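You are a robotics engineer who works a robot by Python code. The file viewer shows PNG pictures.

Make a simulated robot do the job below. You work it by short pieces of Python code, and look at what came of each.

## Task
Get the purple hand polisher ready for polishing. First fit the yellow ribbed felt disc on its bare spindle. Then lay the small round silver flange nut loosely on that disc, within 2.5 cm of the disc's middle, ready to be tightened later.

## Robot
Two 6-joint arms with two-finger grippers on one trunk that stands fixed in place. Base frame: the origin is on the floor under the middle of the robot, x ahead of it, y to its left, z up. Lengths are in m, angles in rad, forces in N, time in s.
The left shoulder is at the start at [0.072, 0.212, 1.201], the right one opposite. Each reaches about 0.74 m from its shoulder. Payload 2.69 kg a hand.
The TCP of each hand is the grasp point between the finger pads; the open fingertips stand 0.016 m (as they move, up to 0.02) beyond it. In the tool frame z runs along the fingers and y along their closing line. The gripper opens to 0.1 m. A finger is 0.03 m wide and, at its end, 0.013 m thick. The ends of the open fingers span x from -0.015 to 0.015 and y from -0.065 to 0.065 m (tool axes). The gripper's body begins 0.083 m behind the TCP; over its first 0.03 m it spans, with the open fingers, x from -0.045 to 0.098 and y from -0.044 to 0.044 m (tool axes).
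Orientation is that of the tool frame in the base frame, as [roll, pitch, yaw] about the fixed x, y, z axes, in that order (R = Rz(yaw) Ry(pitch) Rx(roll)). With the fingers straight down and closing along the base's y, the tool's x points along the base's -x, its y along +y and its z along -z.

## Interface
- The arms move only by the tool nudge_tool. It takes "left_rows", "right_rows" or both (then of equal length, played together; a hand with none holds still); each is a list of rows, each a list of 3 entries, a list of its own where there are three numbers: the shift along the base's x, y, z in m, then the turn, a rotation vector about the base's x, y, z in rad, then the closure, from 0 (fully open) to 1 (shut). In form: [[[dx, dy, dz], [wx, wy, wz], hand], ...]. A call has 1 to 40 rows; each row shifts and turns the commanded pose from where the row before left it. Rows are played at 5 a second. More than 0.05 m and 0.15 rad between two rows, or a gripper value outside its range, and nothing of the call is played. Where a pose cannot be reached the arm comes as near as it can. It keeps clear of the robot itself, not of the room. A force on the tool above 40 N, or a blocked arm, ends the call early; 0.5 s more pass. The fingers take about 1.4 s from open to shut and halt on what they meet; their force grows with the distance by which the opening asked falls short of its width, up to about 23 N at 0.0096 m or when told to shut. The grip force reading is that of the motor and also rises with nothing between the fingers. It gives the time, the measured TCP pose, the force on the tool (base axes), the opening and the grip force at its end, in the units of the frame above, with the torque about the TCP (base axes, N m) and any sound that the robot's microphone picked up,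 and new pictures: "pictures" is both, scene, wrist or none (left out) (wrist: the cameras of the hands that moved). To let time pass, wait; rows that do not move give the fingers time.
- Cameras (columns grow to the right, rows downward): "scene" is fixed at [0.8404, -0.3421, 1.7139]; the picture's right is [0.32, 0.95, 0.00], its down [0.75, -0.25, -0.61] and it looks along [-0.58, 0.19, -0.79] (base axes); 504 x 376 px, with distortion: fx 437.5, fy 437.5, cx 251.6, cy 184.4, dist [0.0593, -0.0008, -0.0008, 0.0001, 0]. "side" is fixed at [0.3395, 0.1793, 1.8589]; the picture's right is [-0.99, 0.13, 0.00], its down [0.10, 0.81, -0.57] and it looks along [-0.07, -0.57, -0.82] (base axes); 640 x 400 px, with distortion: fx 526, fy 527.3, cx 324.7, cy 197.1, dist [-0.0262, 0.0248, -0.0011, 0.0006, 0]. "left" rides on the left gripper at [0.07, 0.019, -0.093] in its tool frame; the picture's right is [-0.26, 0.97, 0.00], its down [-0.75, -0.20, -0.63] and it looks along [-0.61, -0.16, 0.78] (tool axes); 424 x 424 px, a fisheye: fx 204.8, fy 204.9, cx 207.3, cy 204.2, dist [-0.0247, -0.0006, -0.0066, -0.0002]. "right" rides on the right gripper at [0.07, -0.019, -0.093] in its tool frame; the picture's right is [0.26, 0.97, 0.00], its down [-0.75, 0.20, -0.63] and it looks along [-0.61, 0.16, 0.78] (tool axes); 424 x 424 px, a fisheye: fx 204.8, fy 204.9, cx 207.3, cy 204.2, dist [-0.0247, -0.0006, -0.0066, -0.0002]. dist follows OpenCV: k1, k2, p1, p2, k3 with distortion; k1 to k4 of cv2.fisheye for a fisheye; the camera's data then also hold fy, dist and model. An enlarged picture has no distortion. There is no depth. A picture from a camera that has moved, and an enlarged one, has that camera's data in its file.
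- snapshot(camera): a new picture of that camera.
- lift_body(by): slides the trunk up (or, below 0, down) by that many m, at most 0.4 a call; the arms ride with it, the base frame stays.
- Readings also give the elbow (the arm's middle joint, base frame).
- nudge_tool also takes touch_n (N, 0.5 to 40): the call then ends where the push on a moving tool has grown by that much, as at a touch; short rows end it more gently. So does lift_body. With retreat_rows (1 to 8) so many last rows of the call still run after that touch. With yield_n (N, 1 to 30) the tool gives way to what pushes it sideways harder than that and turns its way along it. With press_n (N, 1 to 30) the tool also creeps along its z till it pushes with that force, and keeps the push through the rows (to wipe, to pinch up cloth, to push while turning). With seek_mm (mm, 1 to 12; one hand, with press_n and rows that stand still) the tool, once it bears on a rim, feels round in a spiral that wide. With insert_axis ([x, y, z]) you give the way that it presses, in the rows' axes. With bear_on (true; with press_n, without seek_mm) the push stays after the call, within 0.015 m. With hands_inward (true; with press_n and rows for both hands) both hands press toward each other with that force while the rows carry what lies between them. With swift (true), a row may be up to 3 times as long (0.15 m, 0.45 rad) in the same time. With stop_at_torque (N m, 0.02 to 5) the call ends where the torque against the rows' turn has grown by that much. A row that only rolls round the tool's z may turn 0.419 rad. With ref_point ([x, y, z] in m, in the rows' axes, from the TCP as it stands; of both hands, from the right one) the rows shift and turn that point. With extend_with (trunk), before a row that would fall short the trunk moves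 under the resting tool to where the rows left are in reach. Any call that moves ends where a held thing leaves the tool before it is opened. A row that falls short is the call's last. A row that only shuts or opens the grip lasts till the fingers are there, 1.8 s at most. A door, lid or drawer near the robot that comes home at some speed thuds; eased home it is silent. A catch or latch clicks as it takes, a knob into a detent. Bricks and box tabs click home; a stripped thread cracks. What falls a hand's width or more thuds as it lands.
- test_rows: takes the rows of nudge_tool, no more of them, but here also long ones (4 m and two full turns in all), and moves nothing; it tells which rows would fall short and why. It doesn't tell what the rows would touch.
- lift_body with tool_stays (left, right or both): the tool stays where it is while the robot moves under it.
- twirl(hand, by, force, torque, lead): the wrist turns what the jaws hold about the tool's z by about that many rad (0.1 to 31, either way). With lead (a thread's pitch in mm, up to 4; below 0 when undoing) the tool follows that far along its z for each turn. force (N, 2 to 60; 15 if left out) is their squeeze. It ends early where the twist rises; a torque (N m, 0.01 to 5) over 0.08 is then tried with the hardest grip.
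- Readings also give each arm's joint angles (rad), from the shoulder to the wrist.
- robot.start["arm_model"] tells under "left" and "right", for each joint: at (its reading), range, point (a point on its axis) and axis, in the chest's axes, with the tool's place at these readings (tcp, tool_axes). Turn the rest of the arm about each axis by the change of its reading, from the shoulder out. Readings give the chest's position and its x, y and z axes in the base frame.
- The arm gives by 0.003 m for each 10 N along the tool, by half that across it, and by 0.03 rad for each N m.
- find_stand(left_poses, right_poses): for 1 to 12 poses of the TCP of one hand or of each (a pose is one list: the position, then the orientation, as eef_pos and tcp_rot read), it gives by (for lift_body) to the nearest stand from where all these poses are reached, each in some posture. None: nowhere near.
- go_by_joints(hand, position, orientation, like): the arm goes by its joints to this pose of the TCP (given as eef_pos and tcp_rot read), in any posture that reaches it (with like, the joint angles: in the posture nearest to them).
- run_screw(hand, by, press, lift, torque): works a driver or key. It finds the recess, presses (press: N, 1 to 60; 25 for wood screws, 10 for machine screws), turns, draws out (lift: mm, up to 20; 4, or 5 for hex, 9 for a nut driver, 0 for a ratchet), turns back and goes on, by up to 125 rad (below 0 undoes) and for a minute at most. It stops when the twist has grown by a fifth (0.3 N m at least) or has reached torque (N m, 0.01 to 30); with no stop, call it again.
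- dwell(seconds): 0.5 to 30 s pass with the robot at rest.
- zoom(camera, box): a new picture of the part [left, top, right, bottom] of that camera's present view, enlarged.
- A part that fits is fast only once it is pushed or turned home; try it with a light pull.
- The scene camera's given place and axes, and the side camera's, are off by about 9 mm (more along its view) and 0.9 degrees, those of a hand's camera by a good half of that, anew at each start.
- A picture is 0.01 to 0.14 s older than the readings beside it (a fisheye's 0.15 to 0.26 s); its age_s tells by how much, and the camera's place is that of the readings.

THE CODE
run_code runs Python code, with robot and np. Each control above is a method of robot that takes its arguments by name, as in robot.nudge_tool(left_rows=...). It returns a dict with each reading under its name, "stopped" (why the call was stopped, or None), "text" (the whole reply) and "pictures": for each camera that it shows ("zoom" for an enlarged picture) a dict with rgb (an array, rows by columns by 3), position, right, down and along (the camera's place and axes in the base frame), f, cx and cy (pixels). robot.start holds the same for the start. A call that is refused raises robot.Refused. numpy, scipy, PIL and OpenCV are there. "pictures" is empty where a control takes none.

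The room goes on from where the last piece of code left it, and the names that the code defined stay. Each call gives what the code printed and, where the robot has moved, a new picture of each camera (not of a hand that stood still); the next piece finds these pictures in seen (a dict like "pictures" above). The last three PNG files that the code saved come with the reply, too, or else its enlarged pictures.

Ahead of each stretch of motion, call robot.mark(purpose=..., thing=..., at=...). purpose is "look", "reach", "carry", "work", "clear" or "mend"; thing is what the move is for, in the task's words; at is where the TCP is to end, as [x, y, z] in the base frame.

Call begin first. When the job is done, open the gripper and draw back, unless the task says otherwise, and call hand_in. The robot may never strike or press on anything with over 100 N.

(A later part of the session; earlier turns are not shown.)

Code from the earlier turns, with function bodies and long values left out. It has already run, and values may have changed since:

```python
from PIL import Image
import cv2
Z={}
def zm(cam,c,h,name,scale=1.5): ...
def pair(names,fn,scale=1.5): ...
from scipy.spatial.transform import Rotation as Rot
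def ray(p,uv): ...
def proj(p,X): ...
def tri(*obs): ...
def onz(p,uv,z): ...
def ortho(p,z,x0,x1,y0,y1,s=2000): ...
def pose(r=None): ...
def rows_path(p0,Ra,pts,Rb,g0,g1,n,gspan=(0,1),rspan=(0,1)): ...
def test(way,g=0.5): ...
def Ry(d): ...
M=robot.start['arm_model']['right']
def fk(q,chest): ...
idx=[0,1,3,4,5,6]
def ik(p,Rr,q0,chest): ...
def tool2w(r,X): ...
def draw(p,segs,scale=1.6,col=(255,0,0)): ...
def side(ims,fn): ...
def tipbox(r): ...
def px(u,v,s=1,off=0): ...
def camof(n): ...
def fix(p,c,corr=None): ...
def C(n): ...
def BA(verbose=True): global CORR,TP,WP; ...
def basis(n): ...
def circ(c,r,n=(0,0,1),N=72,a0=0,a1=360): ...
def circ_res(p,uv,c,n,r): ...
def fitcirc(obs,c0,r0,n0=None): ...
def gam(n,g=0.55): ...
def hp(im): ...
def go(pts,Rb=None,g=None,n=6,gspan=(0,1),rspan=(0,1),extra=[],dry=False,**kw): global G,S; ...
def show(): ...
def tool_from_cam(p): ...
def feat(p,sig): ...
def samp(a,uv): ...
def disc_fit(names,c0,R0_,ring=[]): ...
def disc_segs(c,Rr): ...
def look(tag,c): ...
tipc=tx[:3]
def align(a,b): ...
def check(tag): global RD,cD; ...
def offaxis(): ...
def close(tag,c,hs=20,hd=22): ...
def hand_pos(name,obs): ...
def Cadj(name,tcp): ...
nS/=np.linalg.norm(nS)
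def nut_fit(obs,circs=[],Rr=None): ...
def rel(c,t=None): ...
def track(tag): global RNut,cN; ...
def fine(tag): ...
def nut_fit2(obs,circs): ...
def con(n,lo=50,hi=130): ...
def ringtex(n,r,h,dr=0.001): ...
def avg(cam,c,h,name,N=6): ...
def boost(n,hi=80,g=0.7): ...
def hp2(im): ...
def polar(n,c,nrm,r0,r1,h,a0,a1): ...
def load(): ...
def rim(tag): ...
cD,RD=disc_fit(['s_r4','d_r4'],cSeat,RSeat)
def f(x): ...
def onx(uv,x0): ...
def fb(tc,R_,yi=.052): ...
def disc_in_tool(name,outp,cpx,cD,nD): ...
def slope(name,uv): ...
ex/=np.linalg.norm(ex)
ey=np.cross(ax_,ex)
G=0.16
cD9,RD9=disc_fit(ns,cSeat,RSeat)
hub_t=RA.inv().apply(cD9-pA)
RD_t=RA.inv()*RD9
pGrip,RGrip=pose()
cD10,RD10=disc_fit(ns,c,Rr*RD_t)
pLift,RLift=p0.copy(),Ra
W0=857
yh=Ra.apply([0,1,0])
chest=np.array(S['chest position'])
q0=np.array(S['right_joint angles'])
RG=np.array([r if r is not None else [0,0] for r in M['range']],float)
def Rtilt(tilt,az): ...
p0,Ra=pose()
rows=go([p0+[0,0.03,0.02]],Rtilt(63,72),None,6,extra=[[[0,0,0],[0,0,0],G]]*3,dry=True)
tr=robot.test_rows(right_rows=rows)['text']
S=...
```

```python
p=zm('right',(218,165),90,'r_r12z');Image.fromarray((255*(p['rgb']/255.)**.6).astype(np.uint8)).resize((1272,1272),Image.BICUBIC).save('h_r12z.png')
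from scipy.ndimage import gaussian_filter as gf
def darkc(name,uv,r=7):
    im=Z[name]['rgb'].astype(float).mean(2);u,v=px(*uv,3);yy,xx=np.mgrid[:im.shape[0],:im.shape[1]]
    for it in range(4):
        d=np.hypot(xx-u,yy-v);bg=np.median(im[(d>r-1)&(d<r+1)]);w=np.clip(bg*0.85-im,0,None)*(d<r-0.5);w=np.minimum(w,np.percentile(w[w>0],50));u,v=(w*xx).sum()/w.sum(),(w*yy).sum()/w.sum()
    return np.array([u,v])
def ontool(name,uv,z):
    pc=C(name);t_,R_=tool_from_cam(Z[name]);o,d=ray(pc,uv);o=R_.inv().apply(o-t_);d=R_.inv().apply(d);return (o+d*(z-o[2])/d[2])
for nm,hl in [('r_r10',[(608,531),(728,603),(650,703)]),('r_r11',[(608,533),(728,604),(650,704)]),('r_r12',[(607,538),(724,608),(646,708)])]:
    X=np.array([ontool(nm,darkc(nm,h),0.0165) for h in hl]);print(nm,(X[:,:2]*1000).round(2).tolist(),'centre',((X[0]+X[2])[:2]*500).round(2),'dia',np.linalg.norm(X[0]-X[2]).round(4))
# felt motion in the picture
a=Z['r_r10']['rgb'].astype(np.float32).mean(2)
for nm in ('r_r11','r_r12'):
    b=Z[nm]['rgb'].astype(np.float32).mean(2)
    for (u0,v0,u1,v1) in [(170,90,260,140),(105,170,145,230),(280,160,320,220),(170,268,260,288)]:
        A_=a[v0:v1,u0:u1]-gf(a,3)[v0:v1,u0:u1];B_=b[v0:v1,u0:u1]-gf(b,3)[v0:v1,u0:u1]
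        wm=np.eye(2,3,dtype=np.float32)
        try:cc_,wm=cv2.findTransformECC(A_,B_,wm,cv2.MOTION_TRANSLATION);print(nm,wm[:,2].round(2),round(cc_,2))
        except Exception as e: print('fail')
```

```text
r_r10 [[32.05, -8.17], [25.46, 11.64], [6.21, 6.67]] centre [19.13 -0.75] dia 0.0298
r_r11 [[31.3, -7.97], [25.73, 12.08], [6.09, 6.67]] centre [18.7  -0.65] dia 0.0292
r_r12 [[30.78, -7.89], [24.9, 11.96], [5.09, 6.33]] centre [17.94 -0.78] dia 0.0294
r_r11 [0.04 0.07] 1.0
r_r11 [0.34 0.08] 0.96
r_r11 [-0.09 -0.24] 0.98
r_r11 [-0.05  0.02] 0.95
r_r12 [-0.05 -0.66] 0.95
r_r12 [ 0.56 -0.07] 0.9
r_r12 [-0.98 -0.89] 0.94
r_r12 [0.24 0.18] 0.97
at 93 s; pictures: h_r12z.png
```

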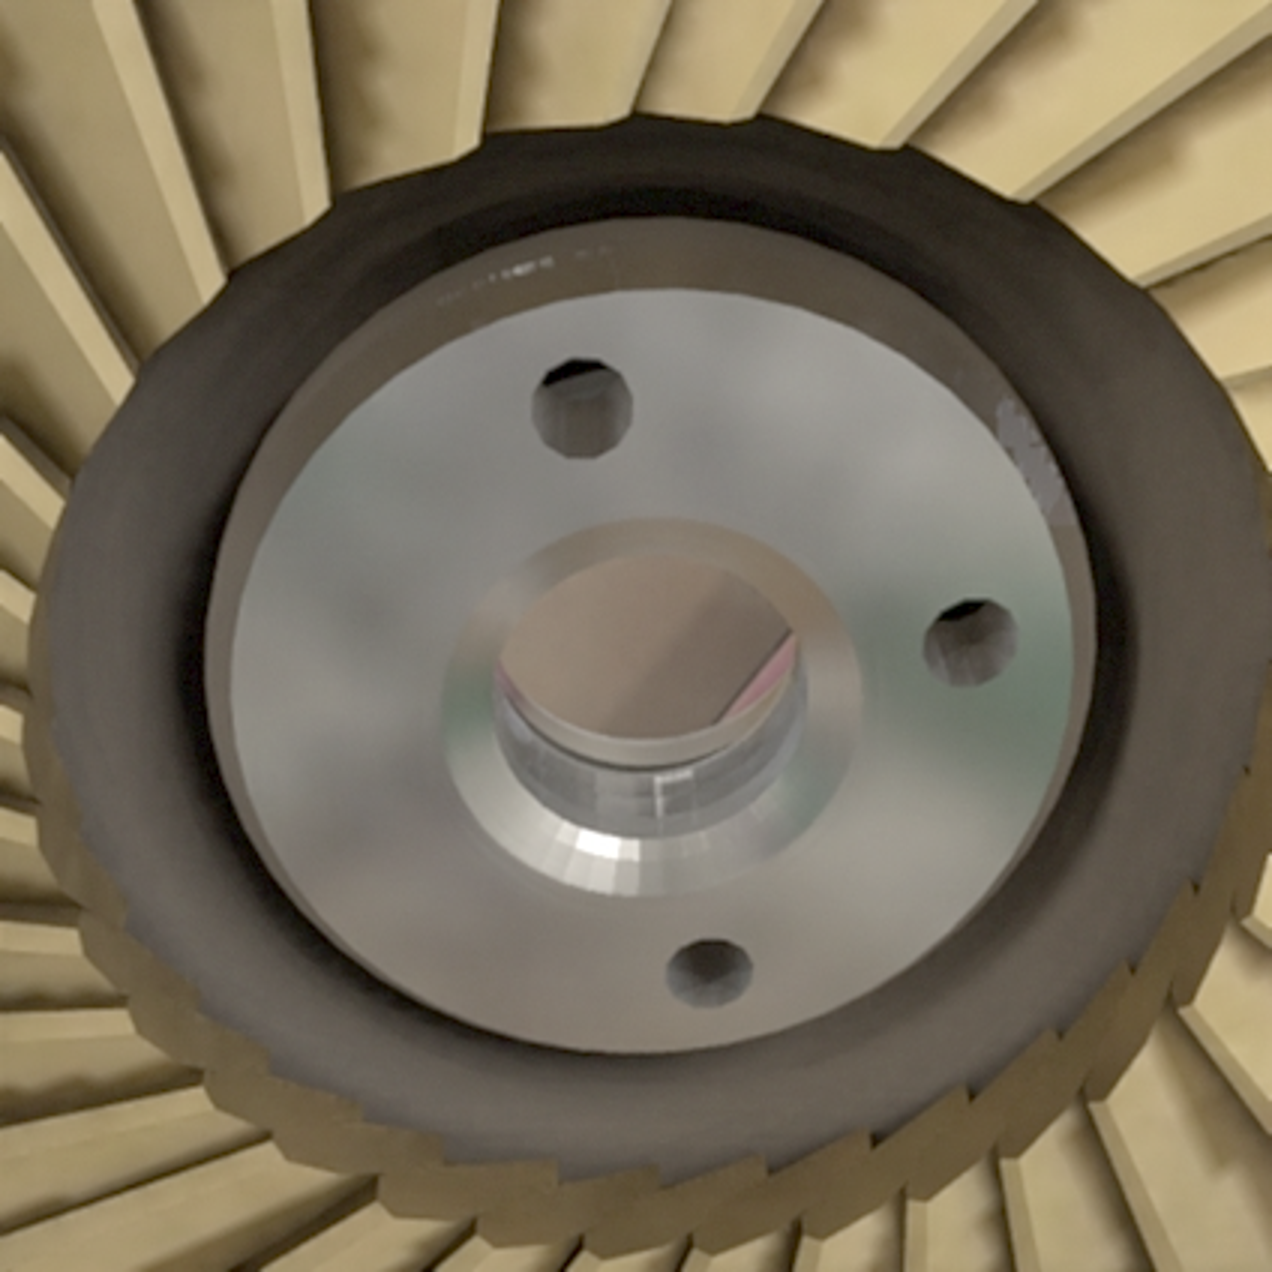

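```python
robot.mark(purpose='mend',thing='yellow felt disc',at=list(pGrip.round(4)))
p0,Ra=pose()
pE=pLift+0.010*nS+[0.0006,0,0]
rows=go([p0+[0,-0.02,-0.005],pLift+0.045*nS,pE],RLift,None,14,rspan=(0,0.85),extra=[[[0,0,0],[0,0,0],G]]*2,dry=True)
print(max(np.linalg.norm(r[1]) for r in rows))
# clearance of the disc's underside along the way
pp,Rp=p0.copy(),Ra
for r in rows:
    pp=pp+r[0];Rp=Rot.from_rotvec(r[1])*Rp;c=pp+Rp.apply(hub_t);n_=(Rp*RD_t).apply([0,0,1])
    X=np.vstack([circ(c+n_*0.006,0.05,n_),circ(c-n_*0.0035,0.022,n_)]);print(round(((X-tipc)@nS).min(),4),end=' ')
tr=robot.test_rows(right_rows=rows)['text']
if tr.startswith('every row') and max(np.linalg.norm(r[1]) for r in rows)<0.15:
    S=robot.nudge_tool(right_rows=rows,pictures='both');show()
    def chk(tag):
        global cD,RD
        p_,Rr=pose();c=p_+Rr.apply(hub_t)
        ns=close(tag,c+0.013*nS,28,30);cD,RD=disc_fit(ns,c,Rr*RD_t)
        d=cD-cD9;h=d@nS;o=d-h*nS
        print('over seat mm',round(h*1000,1),'off axis mm (ex,ey)',round(o@ex*1000,2),round(o@ey*1000,2),'tilt',np.degrees((RD*RD9.inv()).as_rotvec()).round(2),'in tool',Rr.inv().apply(cD-p_).round(4))
        side([draw(gam(k,.7),disc_segs(cD,RD)[:1]+[circ(tipc,0.006,nS)],1.7) for k in ns],tag+'.png')
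        p=zm('right',(218,165),90,'r_'+tag);Image.fromarray((255*(p['rgb']/255.)**.6).astype(np.uint8)).resize((1272,1272),Image.BICUBIC).save('h_'+tag+'.png')
        return o
    o=chk('r13')
```

```text
every row is in reach
0.1369629631790294
0.0424 0.0416 0.0405 0.0392 0.0371 0.0343 0.0313 0.0286 0.0228 0.0177 0.0133 0.0095 0.0067 0.0051 0.0051 0.0051 stopped: None t 96.3
{'eef_pos': [0.2901, -0.4929, 0.9721], 'tcp_rot': [3.08, 0.042, 1.649], 'wrist_force': [-0.1, -0.1, -0.9], 'mean force': [0.02, 0.12, -1.36], 'torque': [-0.02, -0.01, -0.02], 'width': 0.1, 'finger_force': 22.3, 'joint angles': [-0.279, 1.319, 0.0, 1.548, -1.836, 1.23, -1.751], 'elbow': [0.0491, -0.49, 1.2458]} [0.0001, -0.0001, 1.3199]
right joints allow a turn about the tool's z of: [4.712, -1.222]
corr [(11549, np.float64(0.92)), (22228, np.float64(0.92))] hub [ 0.2894 -0.4754  0.9461] normal [-0.0853  0.0329  0.9958] spin 0.06
over seat mm 20.8 off axis mm (ex,ey) 0.75 0.24 tilt [-0.63  0.05  0.13] in tool [ 0.0185 -0.0009  0.0252]
at 96 s; pictures: scene, right, side, r13.png, h_r13.png
```

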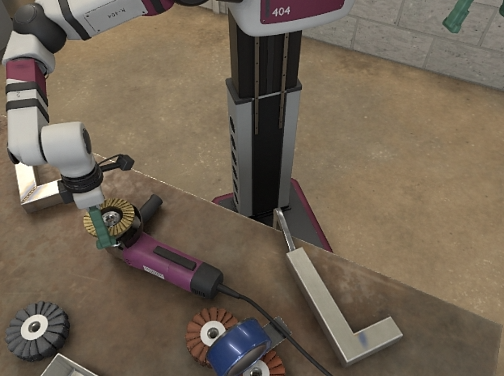

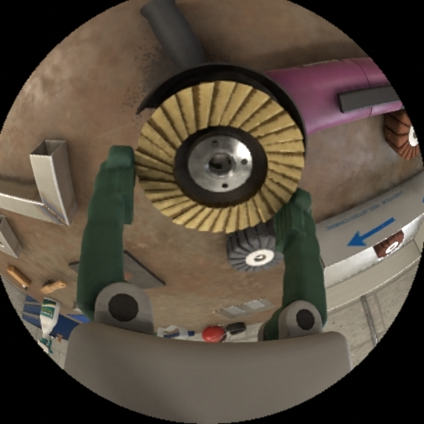

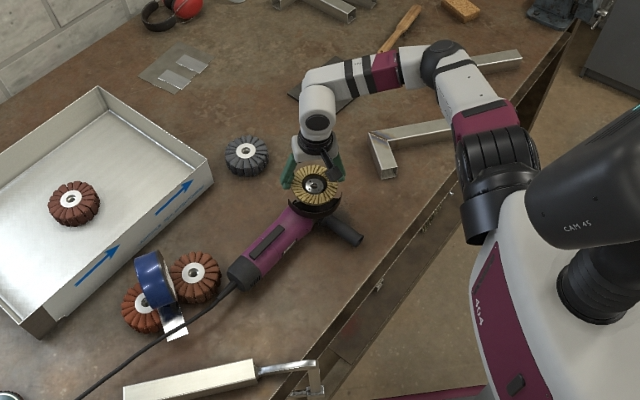

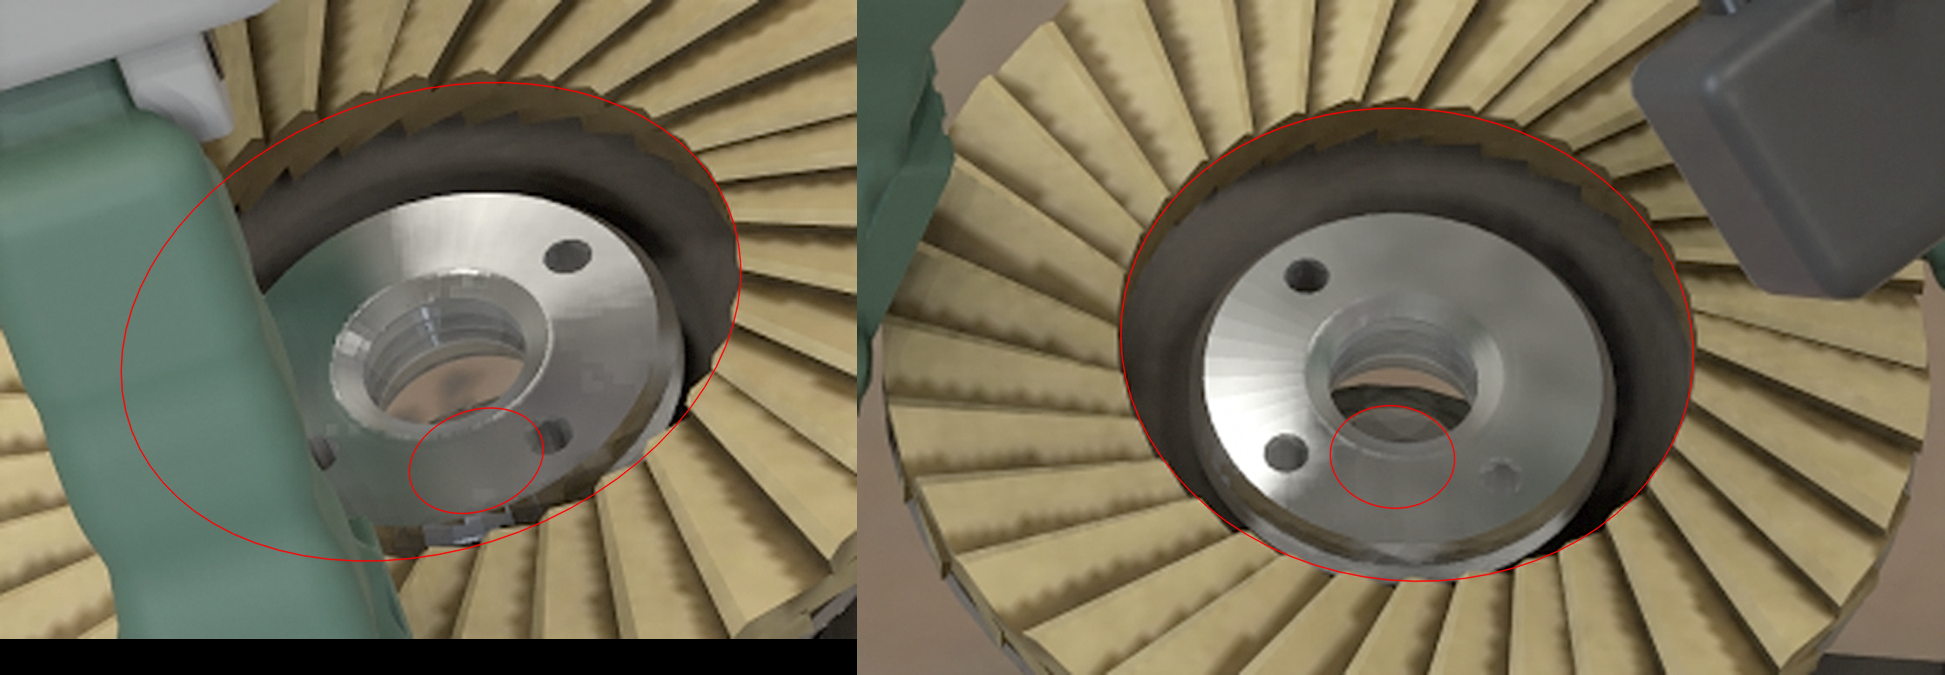

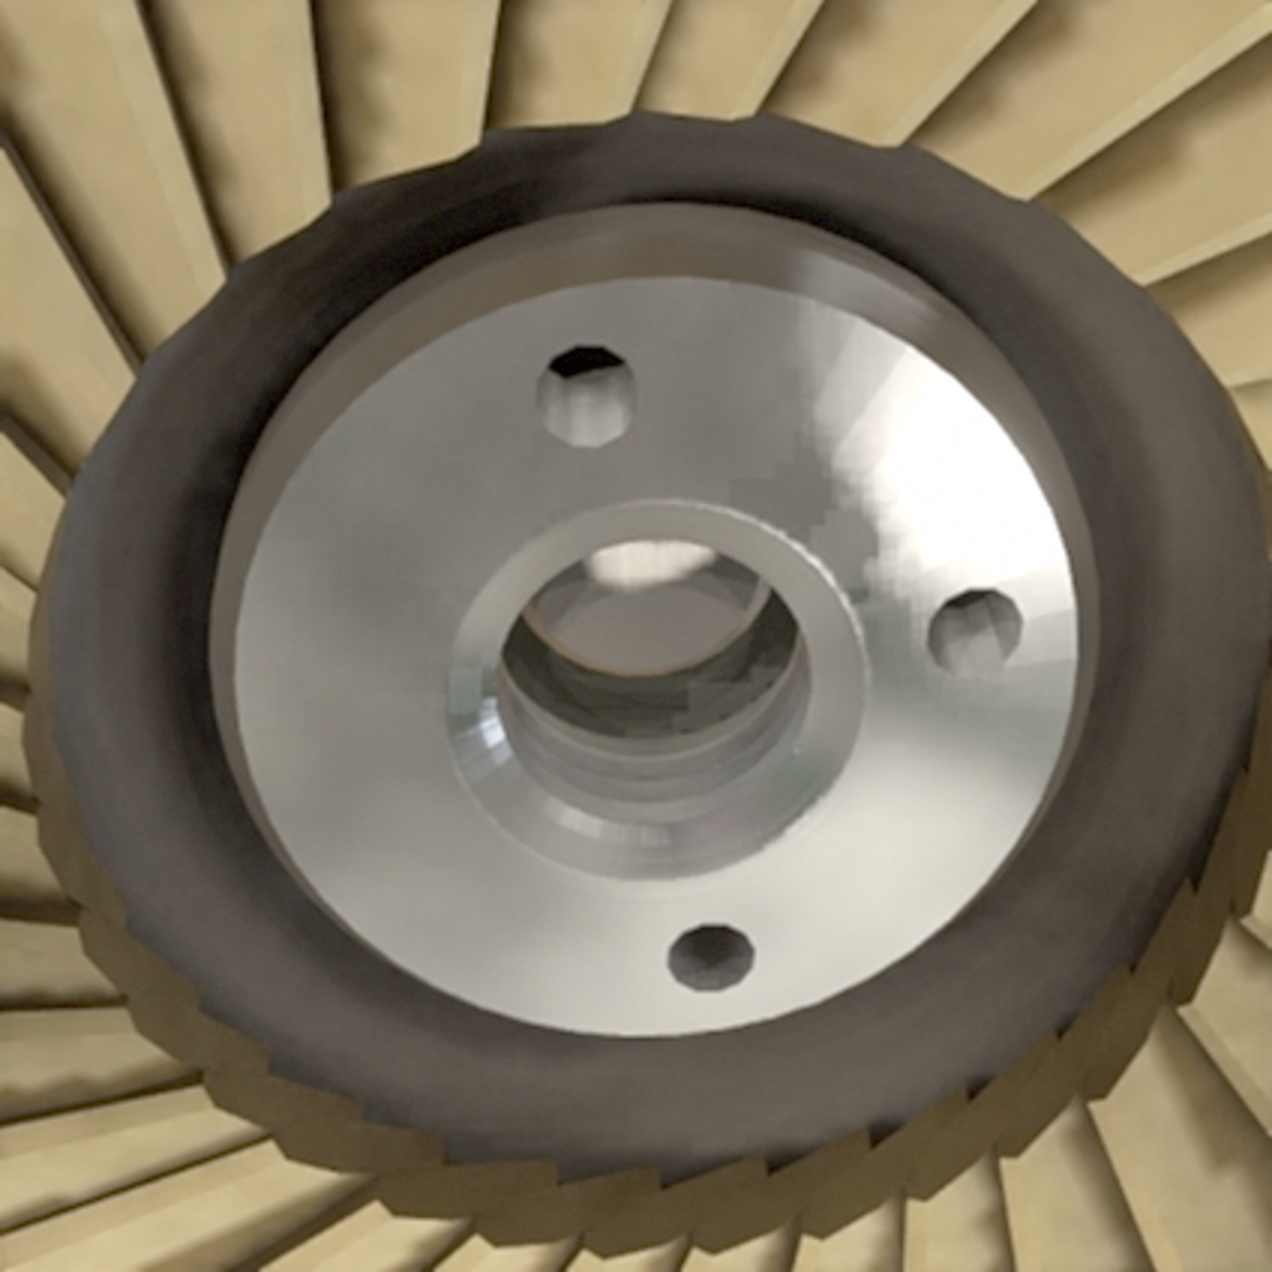

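```python
corr=-o-0.0002*ex
rows=[[list(corr-0.0015*nS),list(np.radians([0.5,0,0])),G],[list(-0.002*nS),[0,0,0],G],[list(-0.0015*nS),[0,0,0],G],[list(-0.0011*nS),[0,0,0],G]]+[[[0,0,0],[0,0,0],G]]*2
rows[0][1]=[0,0,0]
S=robot.nudge_tool(right_rows=rows,touch_n=3,pictures='both');show()
o=chk('r14')
```

```text
stopped: None t 97.6
{'eef_pos': [0.2909, -0.4943, 0.966], 'tcp_rot': [3.08, 0.042, 1.649], 'wrist_force': [-0.3, -0.1, -1.9], 'mean force': [0.41, -0.42, -1.27], 'torque': [-0.02, 0.02, 0.03], 'width': 0.1, 'finger_force': 21.7, 'joint angles': [-0.265, 1.295, 0.0, 1.532, -1.857, 1.239, -1.763], 'elbow': [0.0519, -0.4882, 1.2395]} [-0.0, -0.0001, 1.3199]
right joints allow a turn about the tool's z of: [4.712, -1.222]
corr [(11769, np.float64(0.91)), (22246, np.float64(0.92))] hub [ 0.2906 -0.4762  0.9406] normal [-0.0855  0.0347  0.9957] spin 0.06
over seat mm 15.3 off axis mm (ex,ey) -0.0 0.96 tilt [-0.74  0.04  0.15] in tool [ 0.0191 -0.0004  0.0246]
at 98 s; pictures: scene, right, side, r14.png, h_r14.png
```

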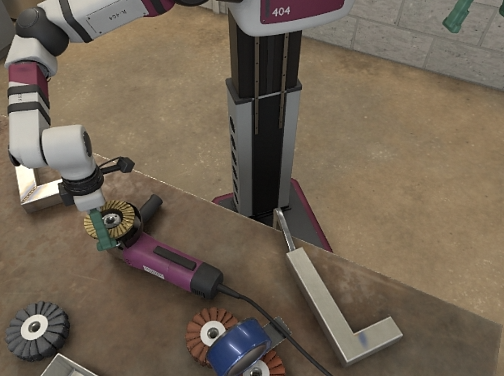

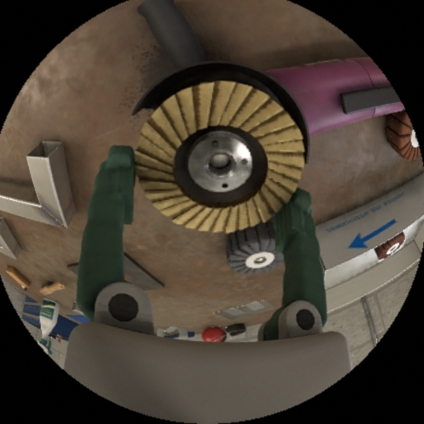

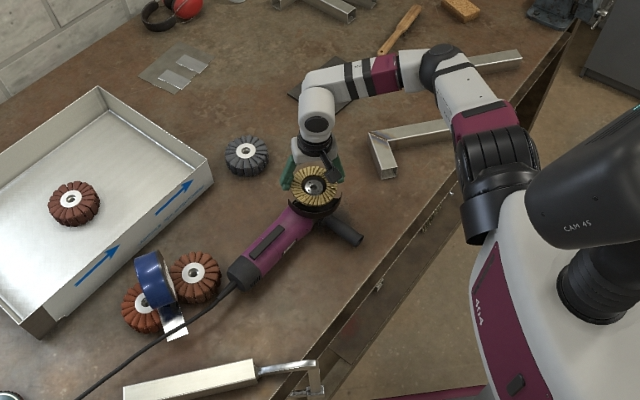

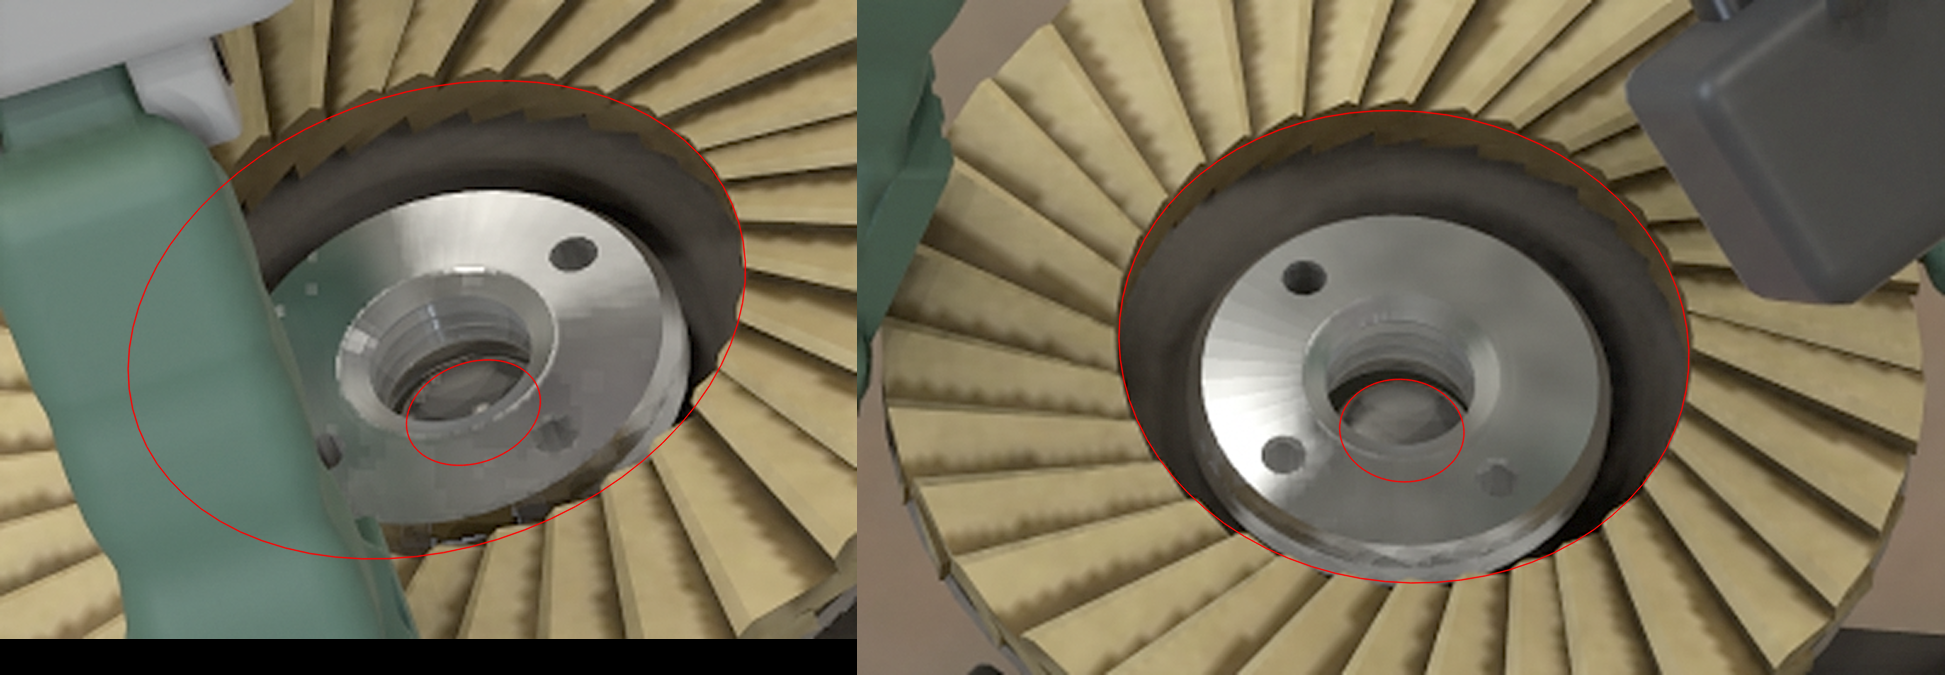

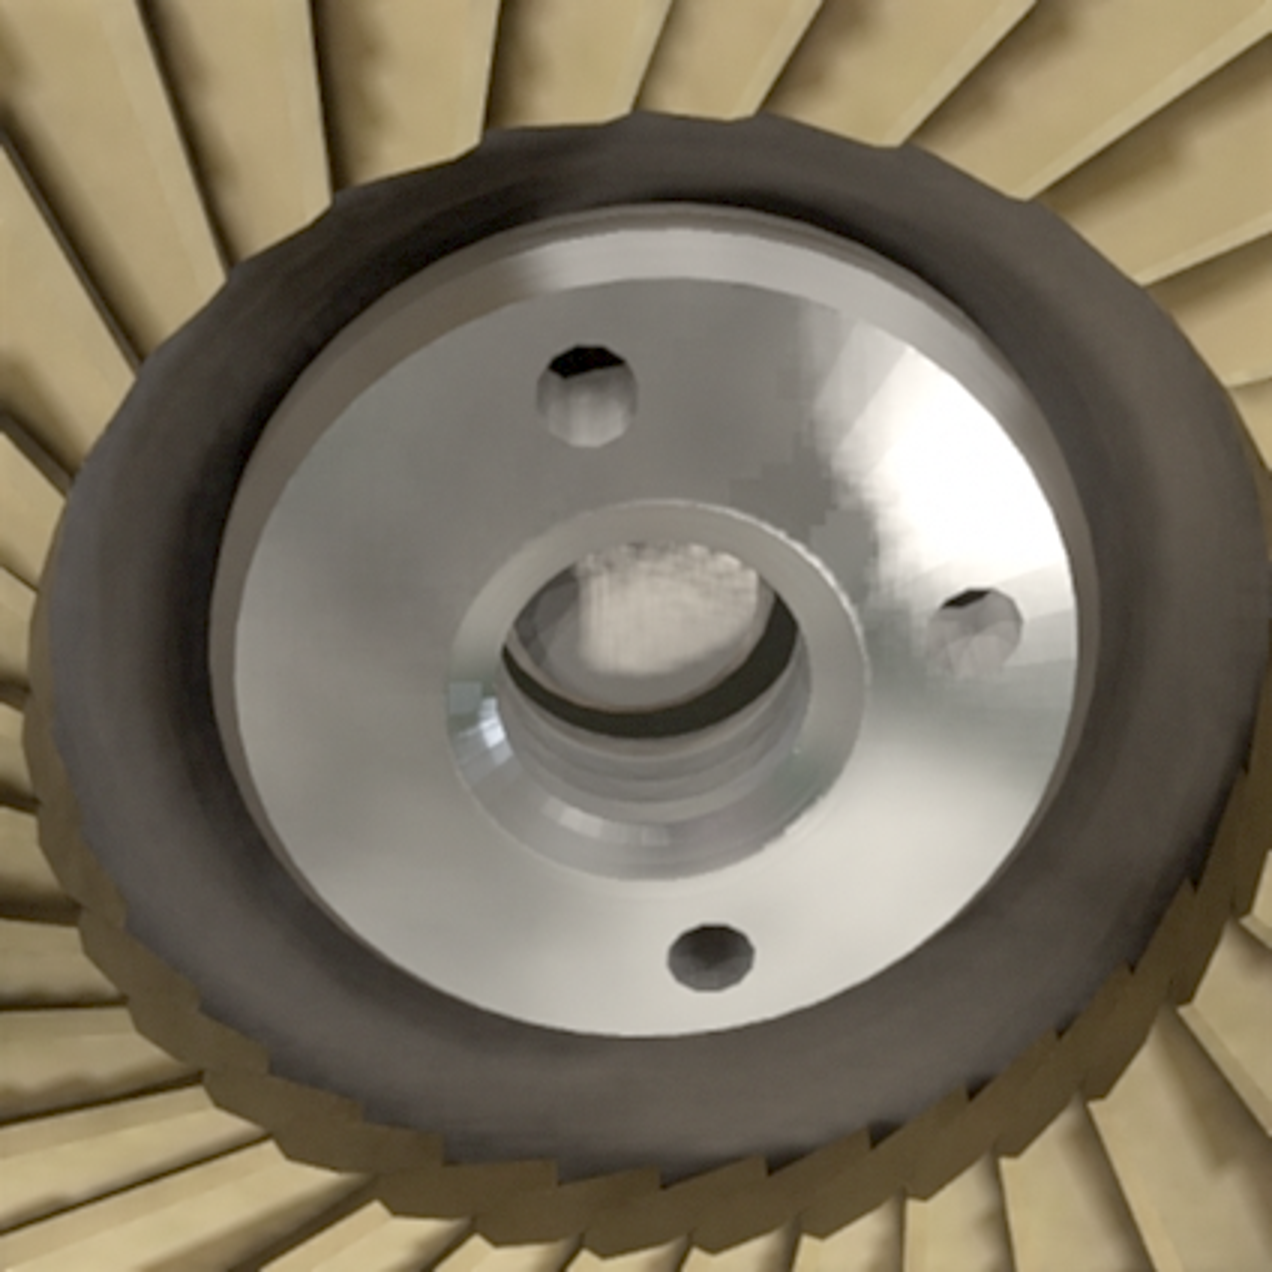

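```python
nD=RD.apply([0,0,1])
H3=[]
for a,b in [((553,433),(1283,454)),((573,254),(1497,480))]:
    X,e=tri((C('s_r14'),px(*a,1.7)),(C('d_r14'),px(*b,1.7,W0)));H3.append(X);print(e,'over hub top',round((X-cD)@nD,4))
def onplane(p,uv,c,n):
    o_,d=ray(p,uv);return o_+d*((c-o_)@n)/(d@n)
for nm,c_,R__,hl in [('d_r10c',cD10,RD10,[(1296,271),(1492,467)]),('d_r14',cD,RD,[(1304,277),(1497,480)])]:
    n_=R__.apply([0,0,1]);X=np.mean([onplane(C(nm),px(*h,1.7,W0),c_+0.0077*n_,n_) for h in hl],0)-c_-0.0077*n_;print(nm,'nut off disc (ex,ey) mm',round(X@ex*1000,2),round(X@ey*1000,2))
for nm,hl in [('r_r10',[(608,531),(650,703)]),('r_r12',[(607,538),(646,708)]),('r_r12z',[(582,409),(709,973)]),('r_r14',[(587,396),(711,958)])]:
    X=np.array([ontool(nm,px(*h,3),0.0165) for h in hl]);print(nm,'centre',(X.mean(0)[:2]*1000).round(2))
```

```text
[0.0002, 0.0002] over hub top 0.0074
[0.0003, 0.0003] over hub top 0.0073
d_r10c nut off disc (ex,ey) mm 0.08 0.24
d_r14 nut off disc (ex,ey) mm 0.22 0.06
r_r10 centre [19.03 -0.76]
r_r12 centre [17.99 -0.84]
r_r12z centre [17.84 -0.69]
r_r14 centre [18.57 -0.77]
at 98 s; pictures: none, as the robot has not moved
```

```python
rows=[[list(-0.0006*ex-0.0006*ey-0.0006*nS),[0,0,0],G],[list(-0.001*ex-0.0003*ey),[0,0,0],G],[[0,0,0],[0,0,0],G]]+[[list(-0.001*nS),[0,0,0],G]]*3+[[[0,0,0],[0,0,0],G]]*3
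S=robot.nudge_tool(right_rows=rows,touch_n=6,pictures='both');show()
o=chk('r15')
```

```text
stopped: None t 99.6
{'eef_pos': [0.2899, -0.495, 0.9624], 'tcp_rot': [3.078, 0.042, 1.649], 'wrist_force': [-0.4, 2.4, -0.4], 'mean force': [0.81, 1.48, -0.41], 'torque': [0.04, 0.0, -0.01], 'width': 0.1, 'finger_force': 21.5, 'joint angles': [-0.264, 1.281, 0.0, 1.513, -1.864, 1.236, -1.78], 'elbow': [0.0518, -0.4892, 1.2351]} [0.0002, 0.0007, 1.3199]
right joints allow a turn about the tool's z of: [4.712, -1.222]
corr [(12052, np.float64(0.92)), (22362, np.float64(0.92))] hub [ 0.2904 -0.4776  0.9366] normal [-0.0872  0.034   0.9956] spin 0.06
over seat mm 11.2 off axis mm (ex,ey) -1.27 0.33 tilt [-0.7  -0.06  0.12] in tool [0.0183 0.0003 0.0251]
at 100 s; pictures: scene, right, side, r15.png, h_r15.png
```

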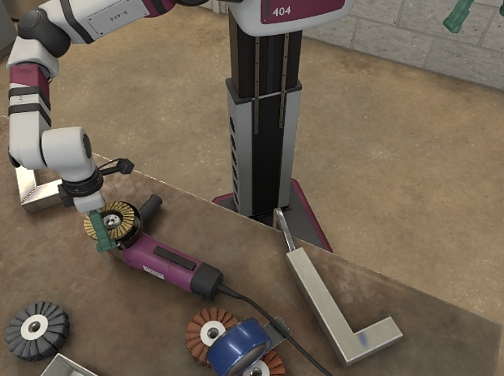

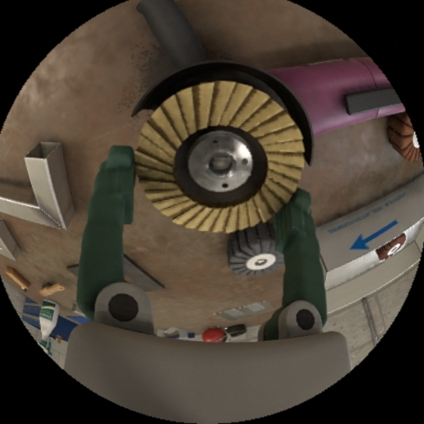

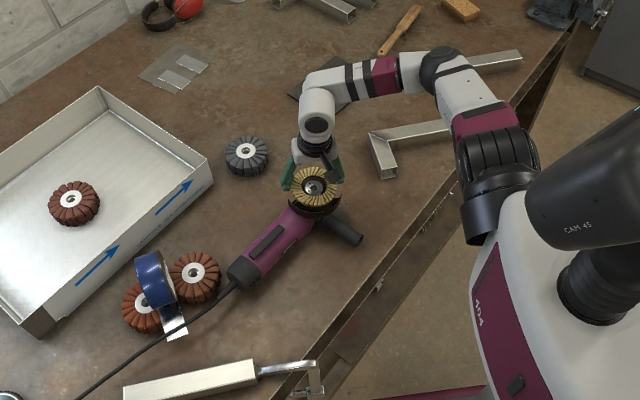

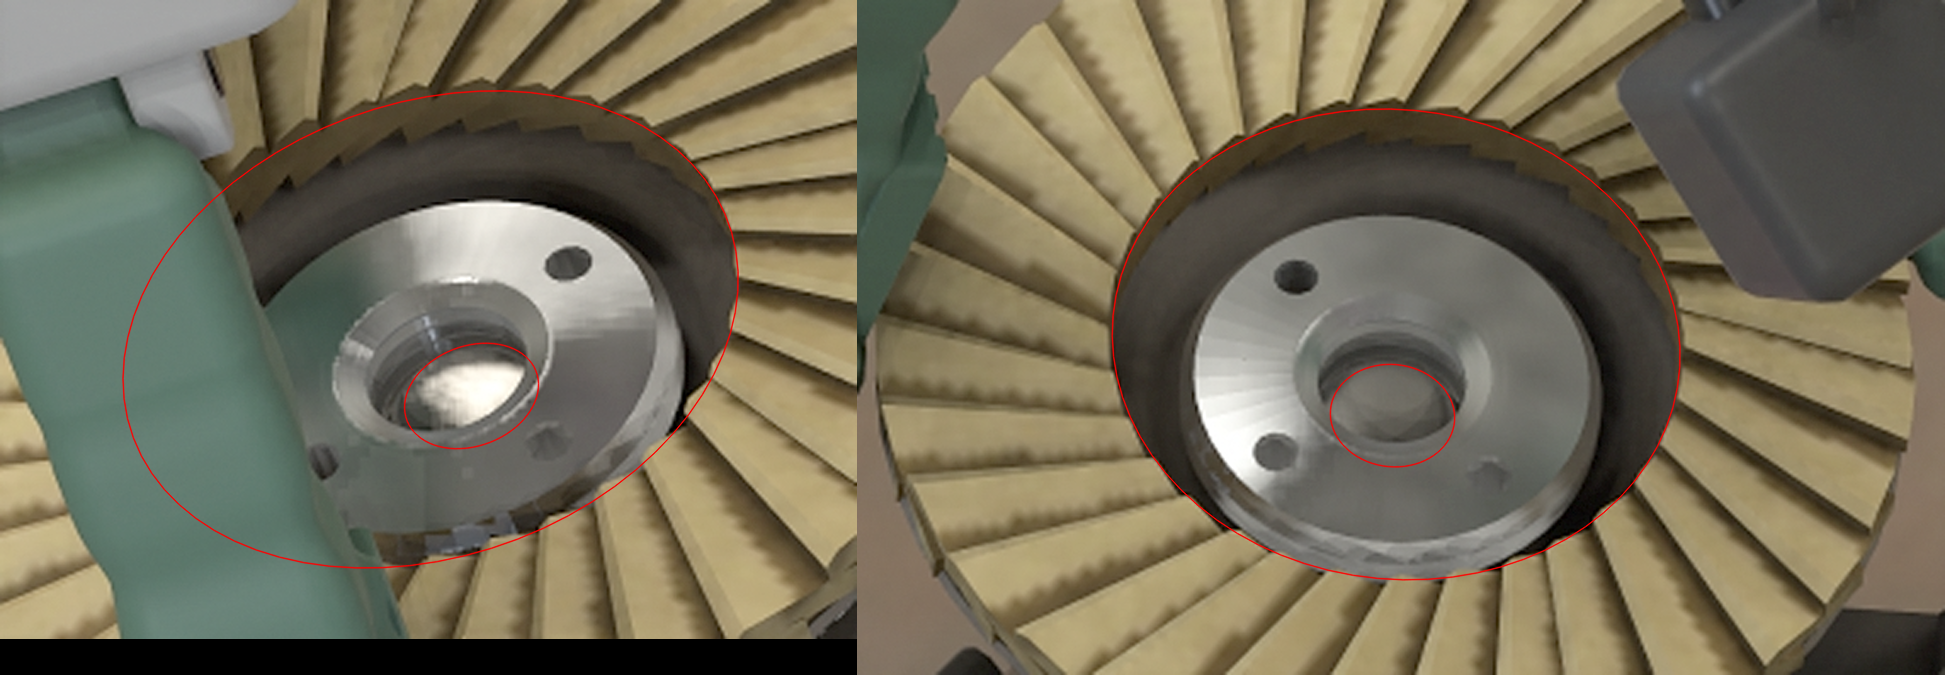

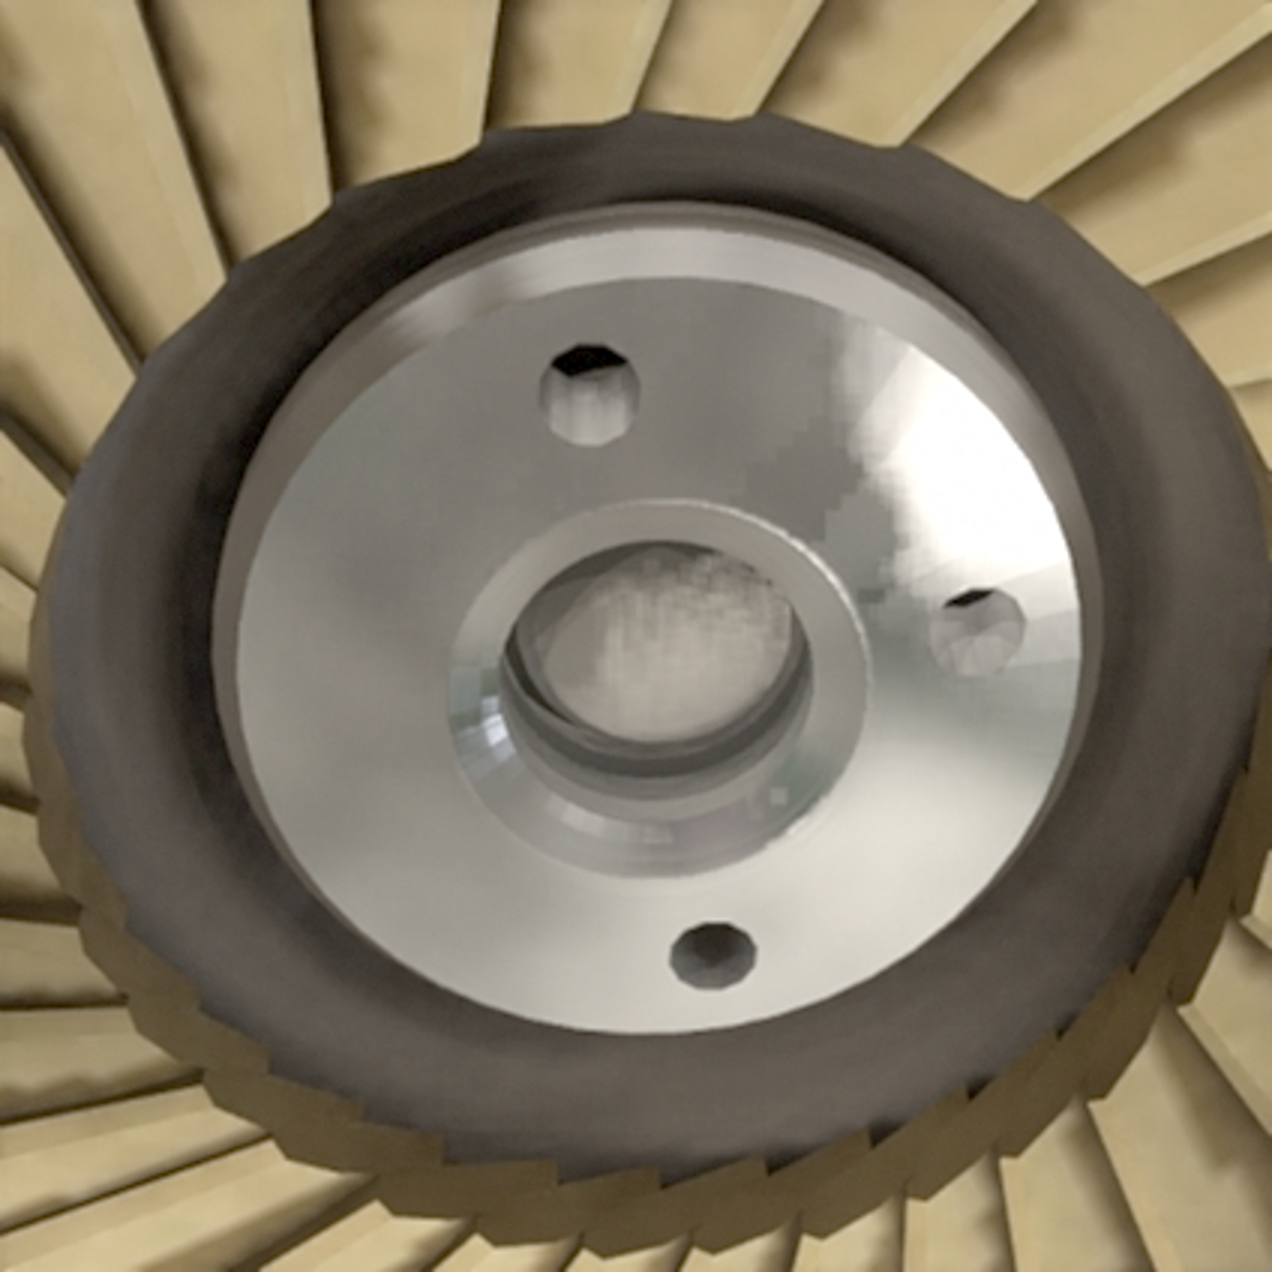

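```python
rows=[[list(-0.00085*nS),[0,0,0],G]]*3+[[[0,0,0],[0,0,0],G]]*3
S=robot.nudge_tool(right_rows=rows,touch_n=6,pictures='both');show()
o=chk('r16')
```

```text
stopped: None t 101.0
{'eef_pos': [0.2898, -0.4951, 0.9609], 'tcp_rot': [3.082, 0.039, 1.651], 'wrist_force': [1.6, 2.5, 0.4], 'mean force': [0.58, 2.21, -0.31], 'torque': [0.06, 0.0, 0.02], 'width': 0.1, 'finger_force': 21.6, 'joint angles': [-0.264, 1.274, 0.0, 1.511, -1.869, 1.234, -1.782], 'elbow': [0.0525, -0.4877, 1.2328]} [0.0006, 0.0008, 1.3203]
right joints allow a turn about the tool's z of: [4.712, -1.222]
corr [(11724, np.float64(0.93)), (22415, np.float64(0.92))] hub [ 0.2898 -0.4773  0.9344] normal [-0.0863  0.0311  0.9958] spin 0.06
over seat mm 9.1 off axis mm (ex,ey) -0.79 -0.46 tilt [-0.53 -0.01  0.13] in tool [ 0.0188 -0.0001  0.0258]
at 101 s; pictures: scene, side, r16.png, h_r16.png
```

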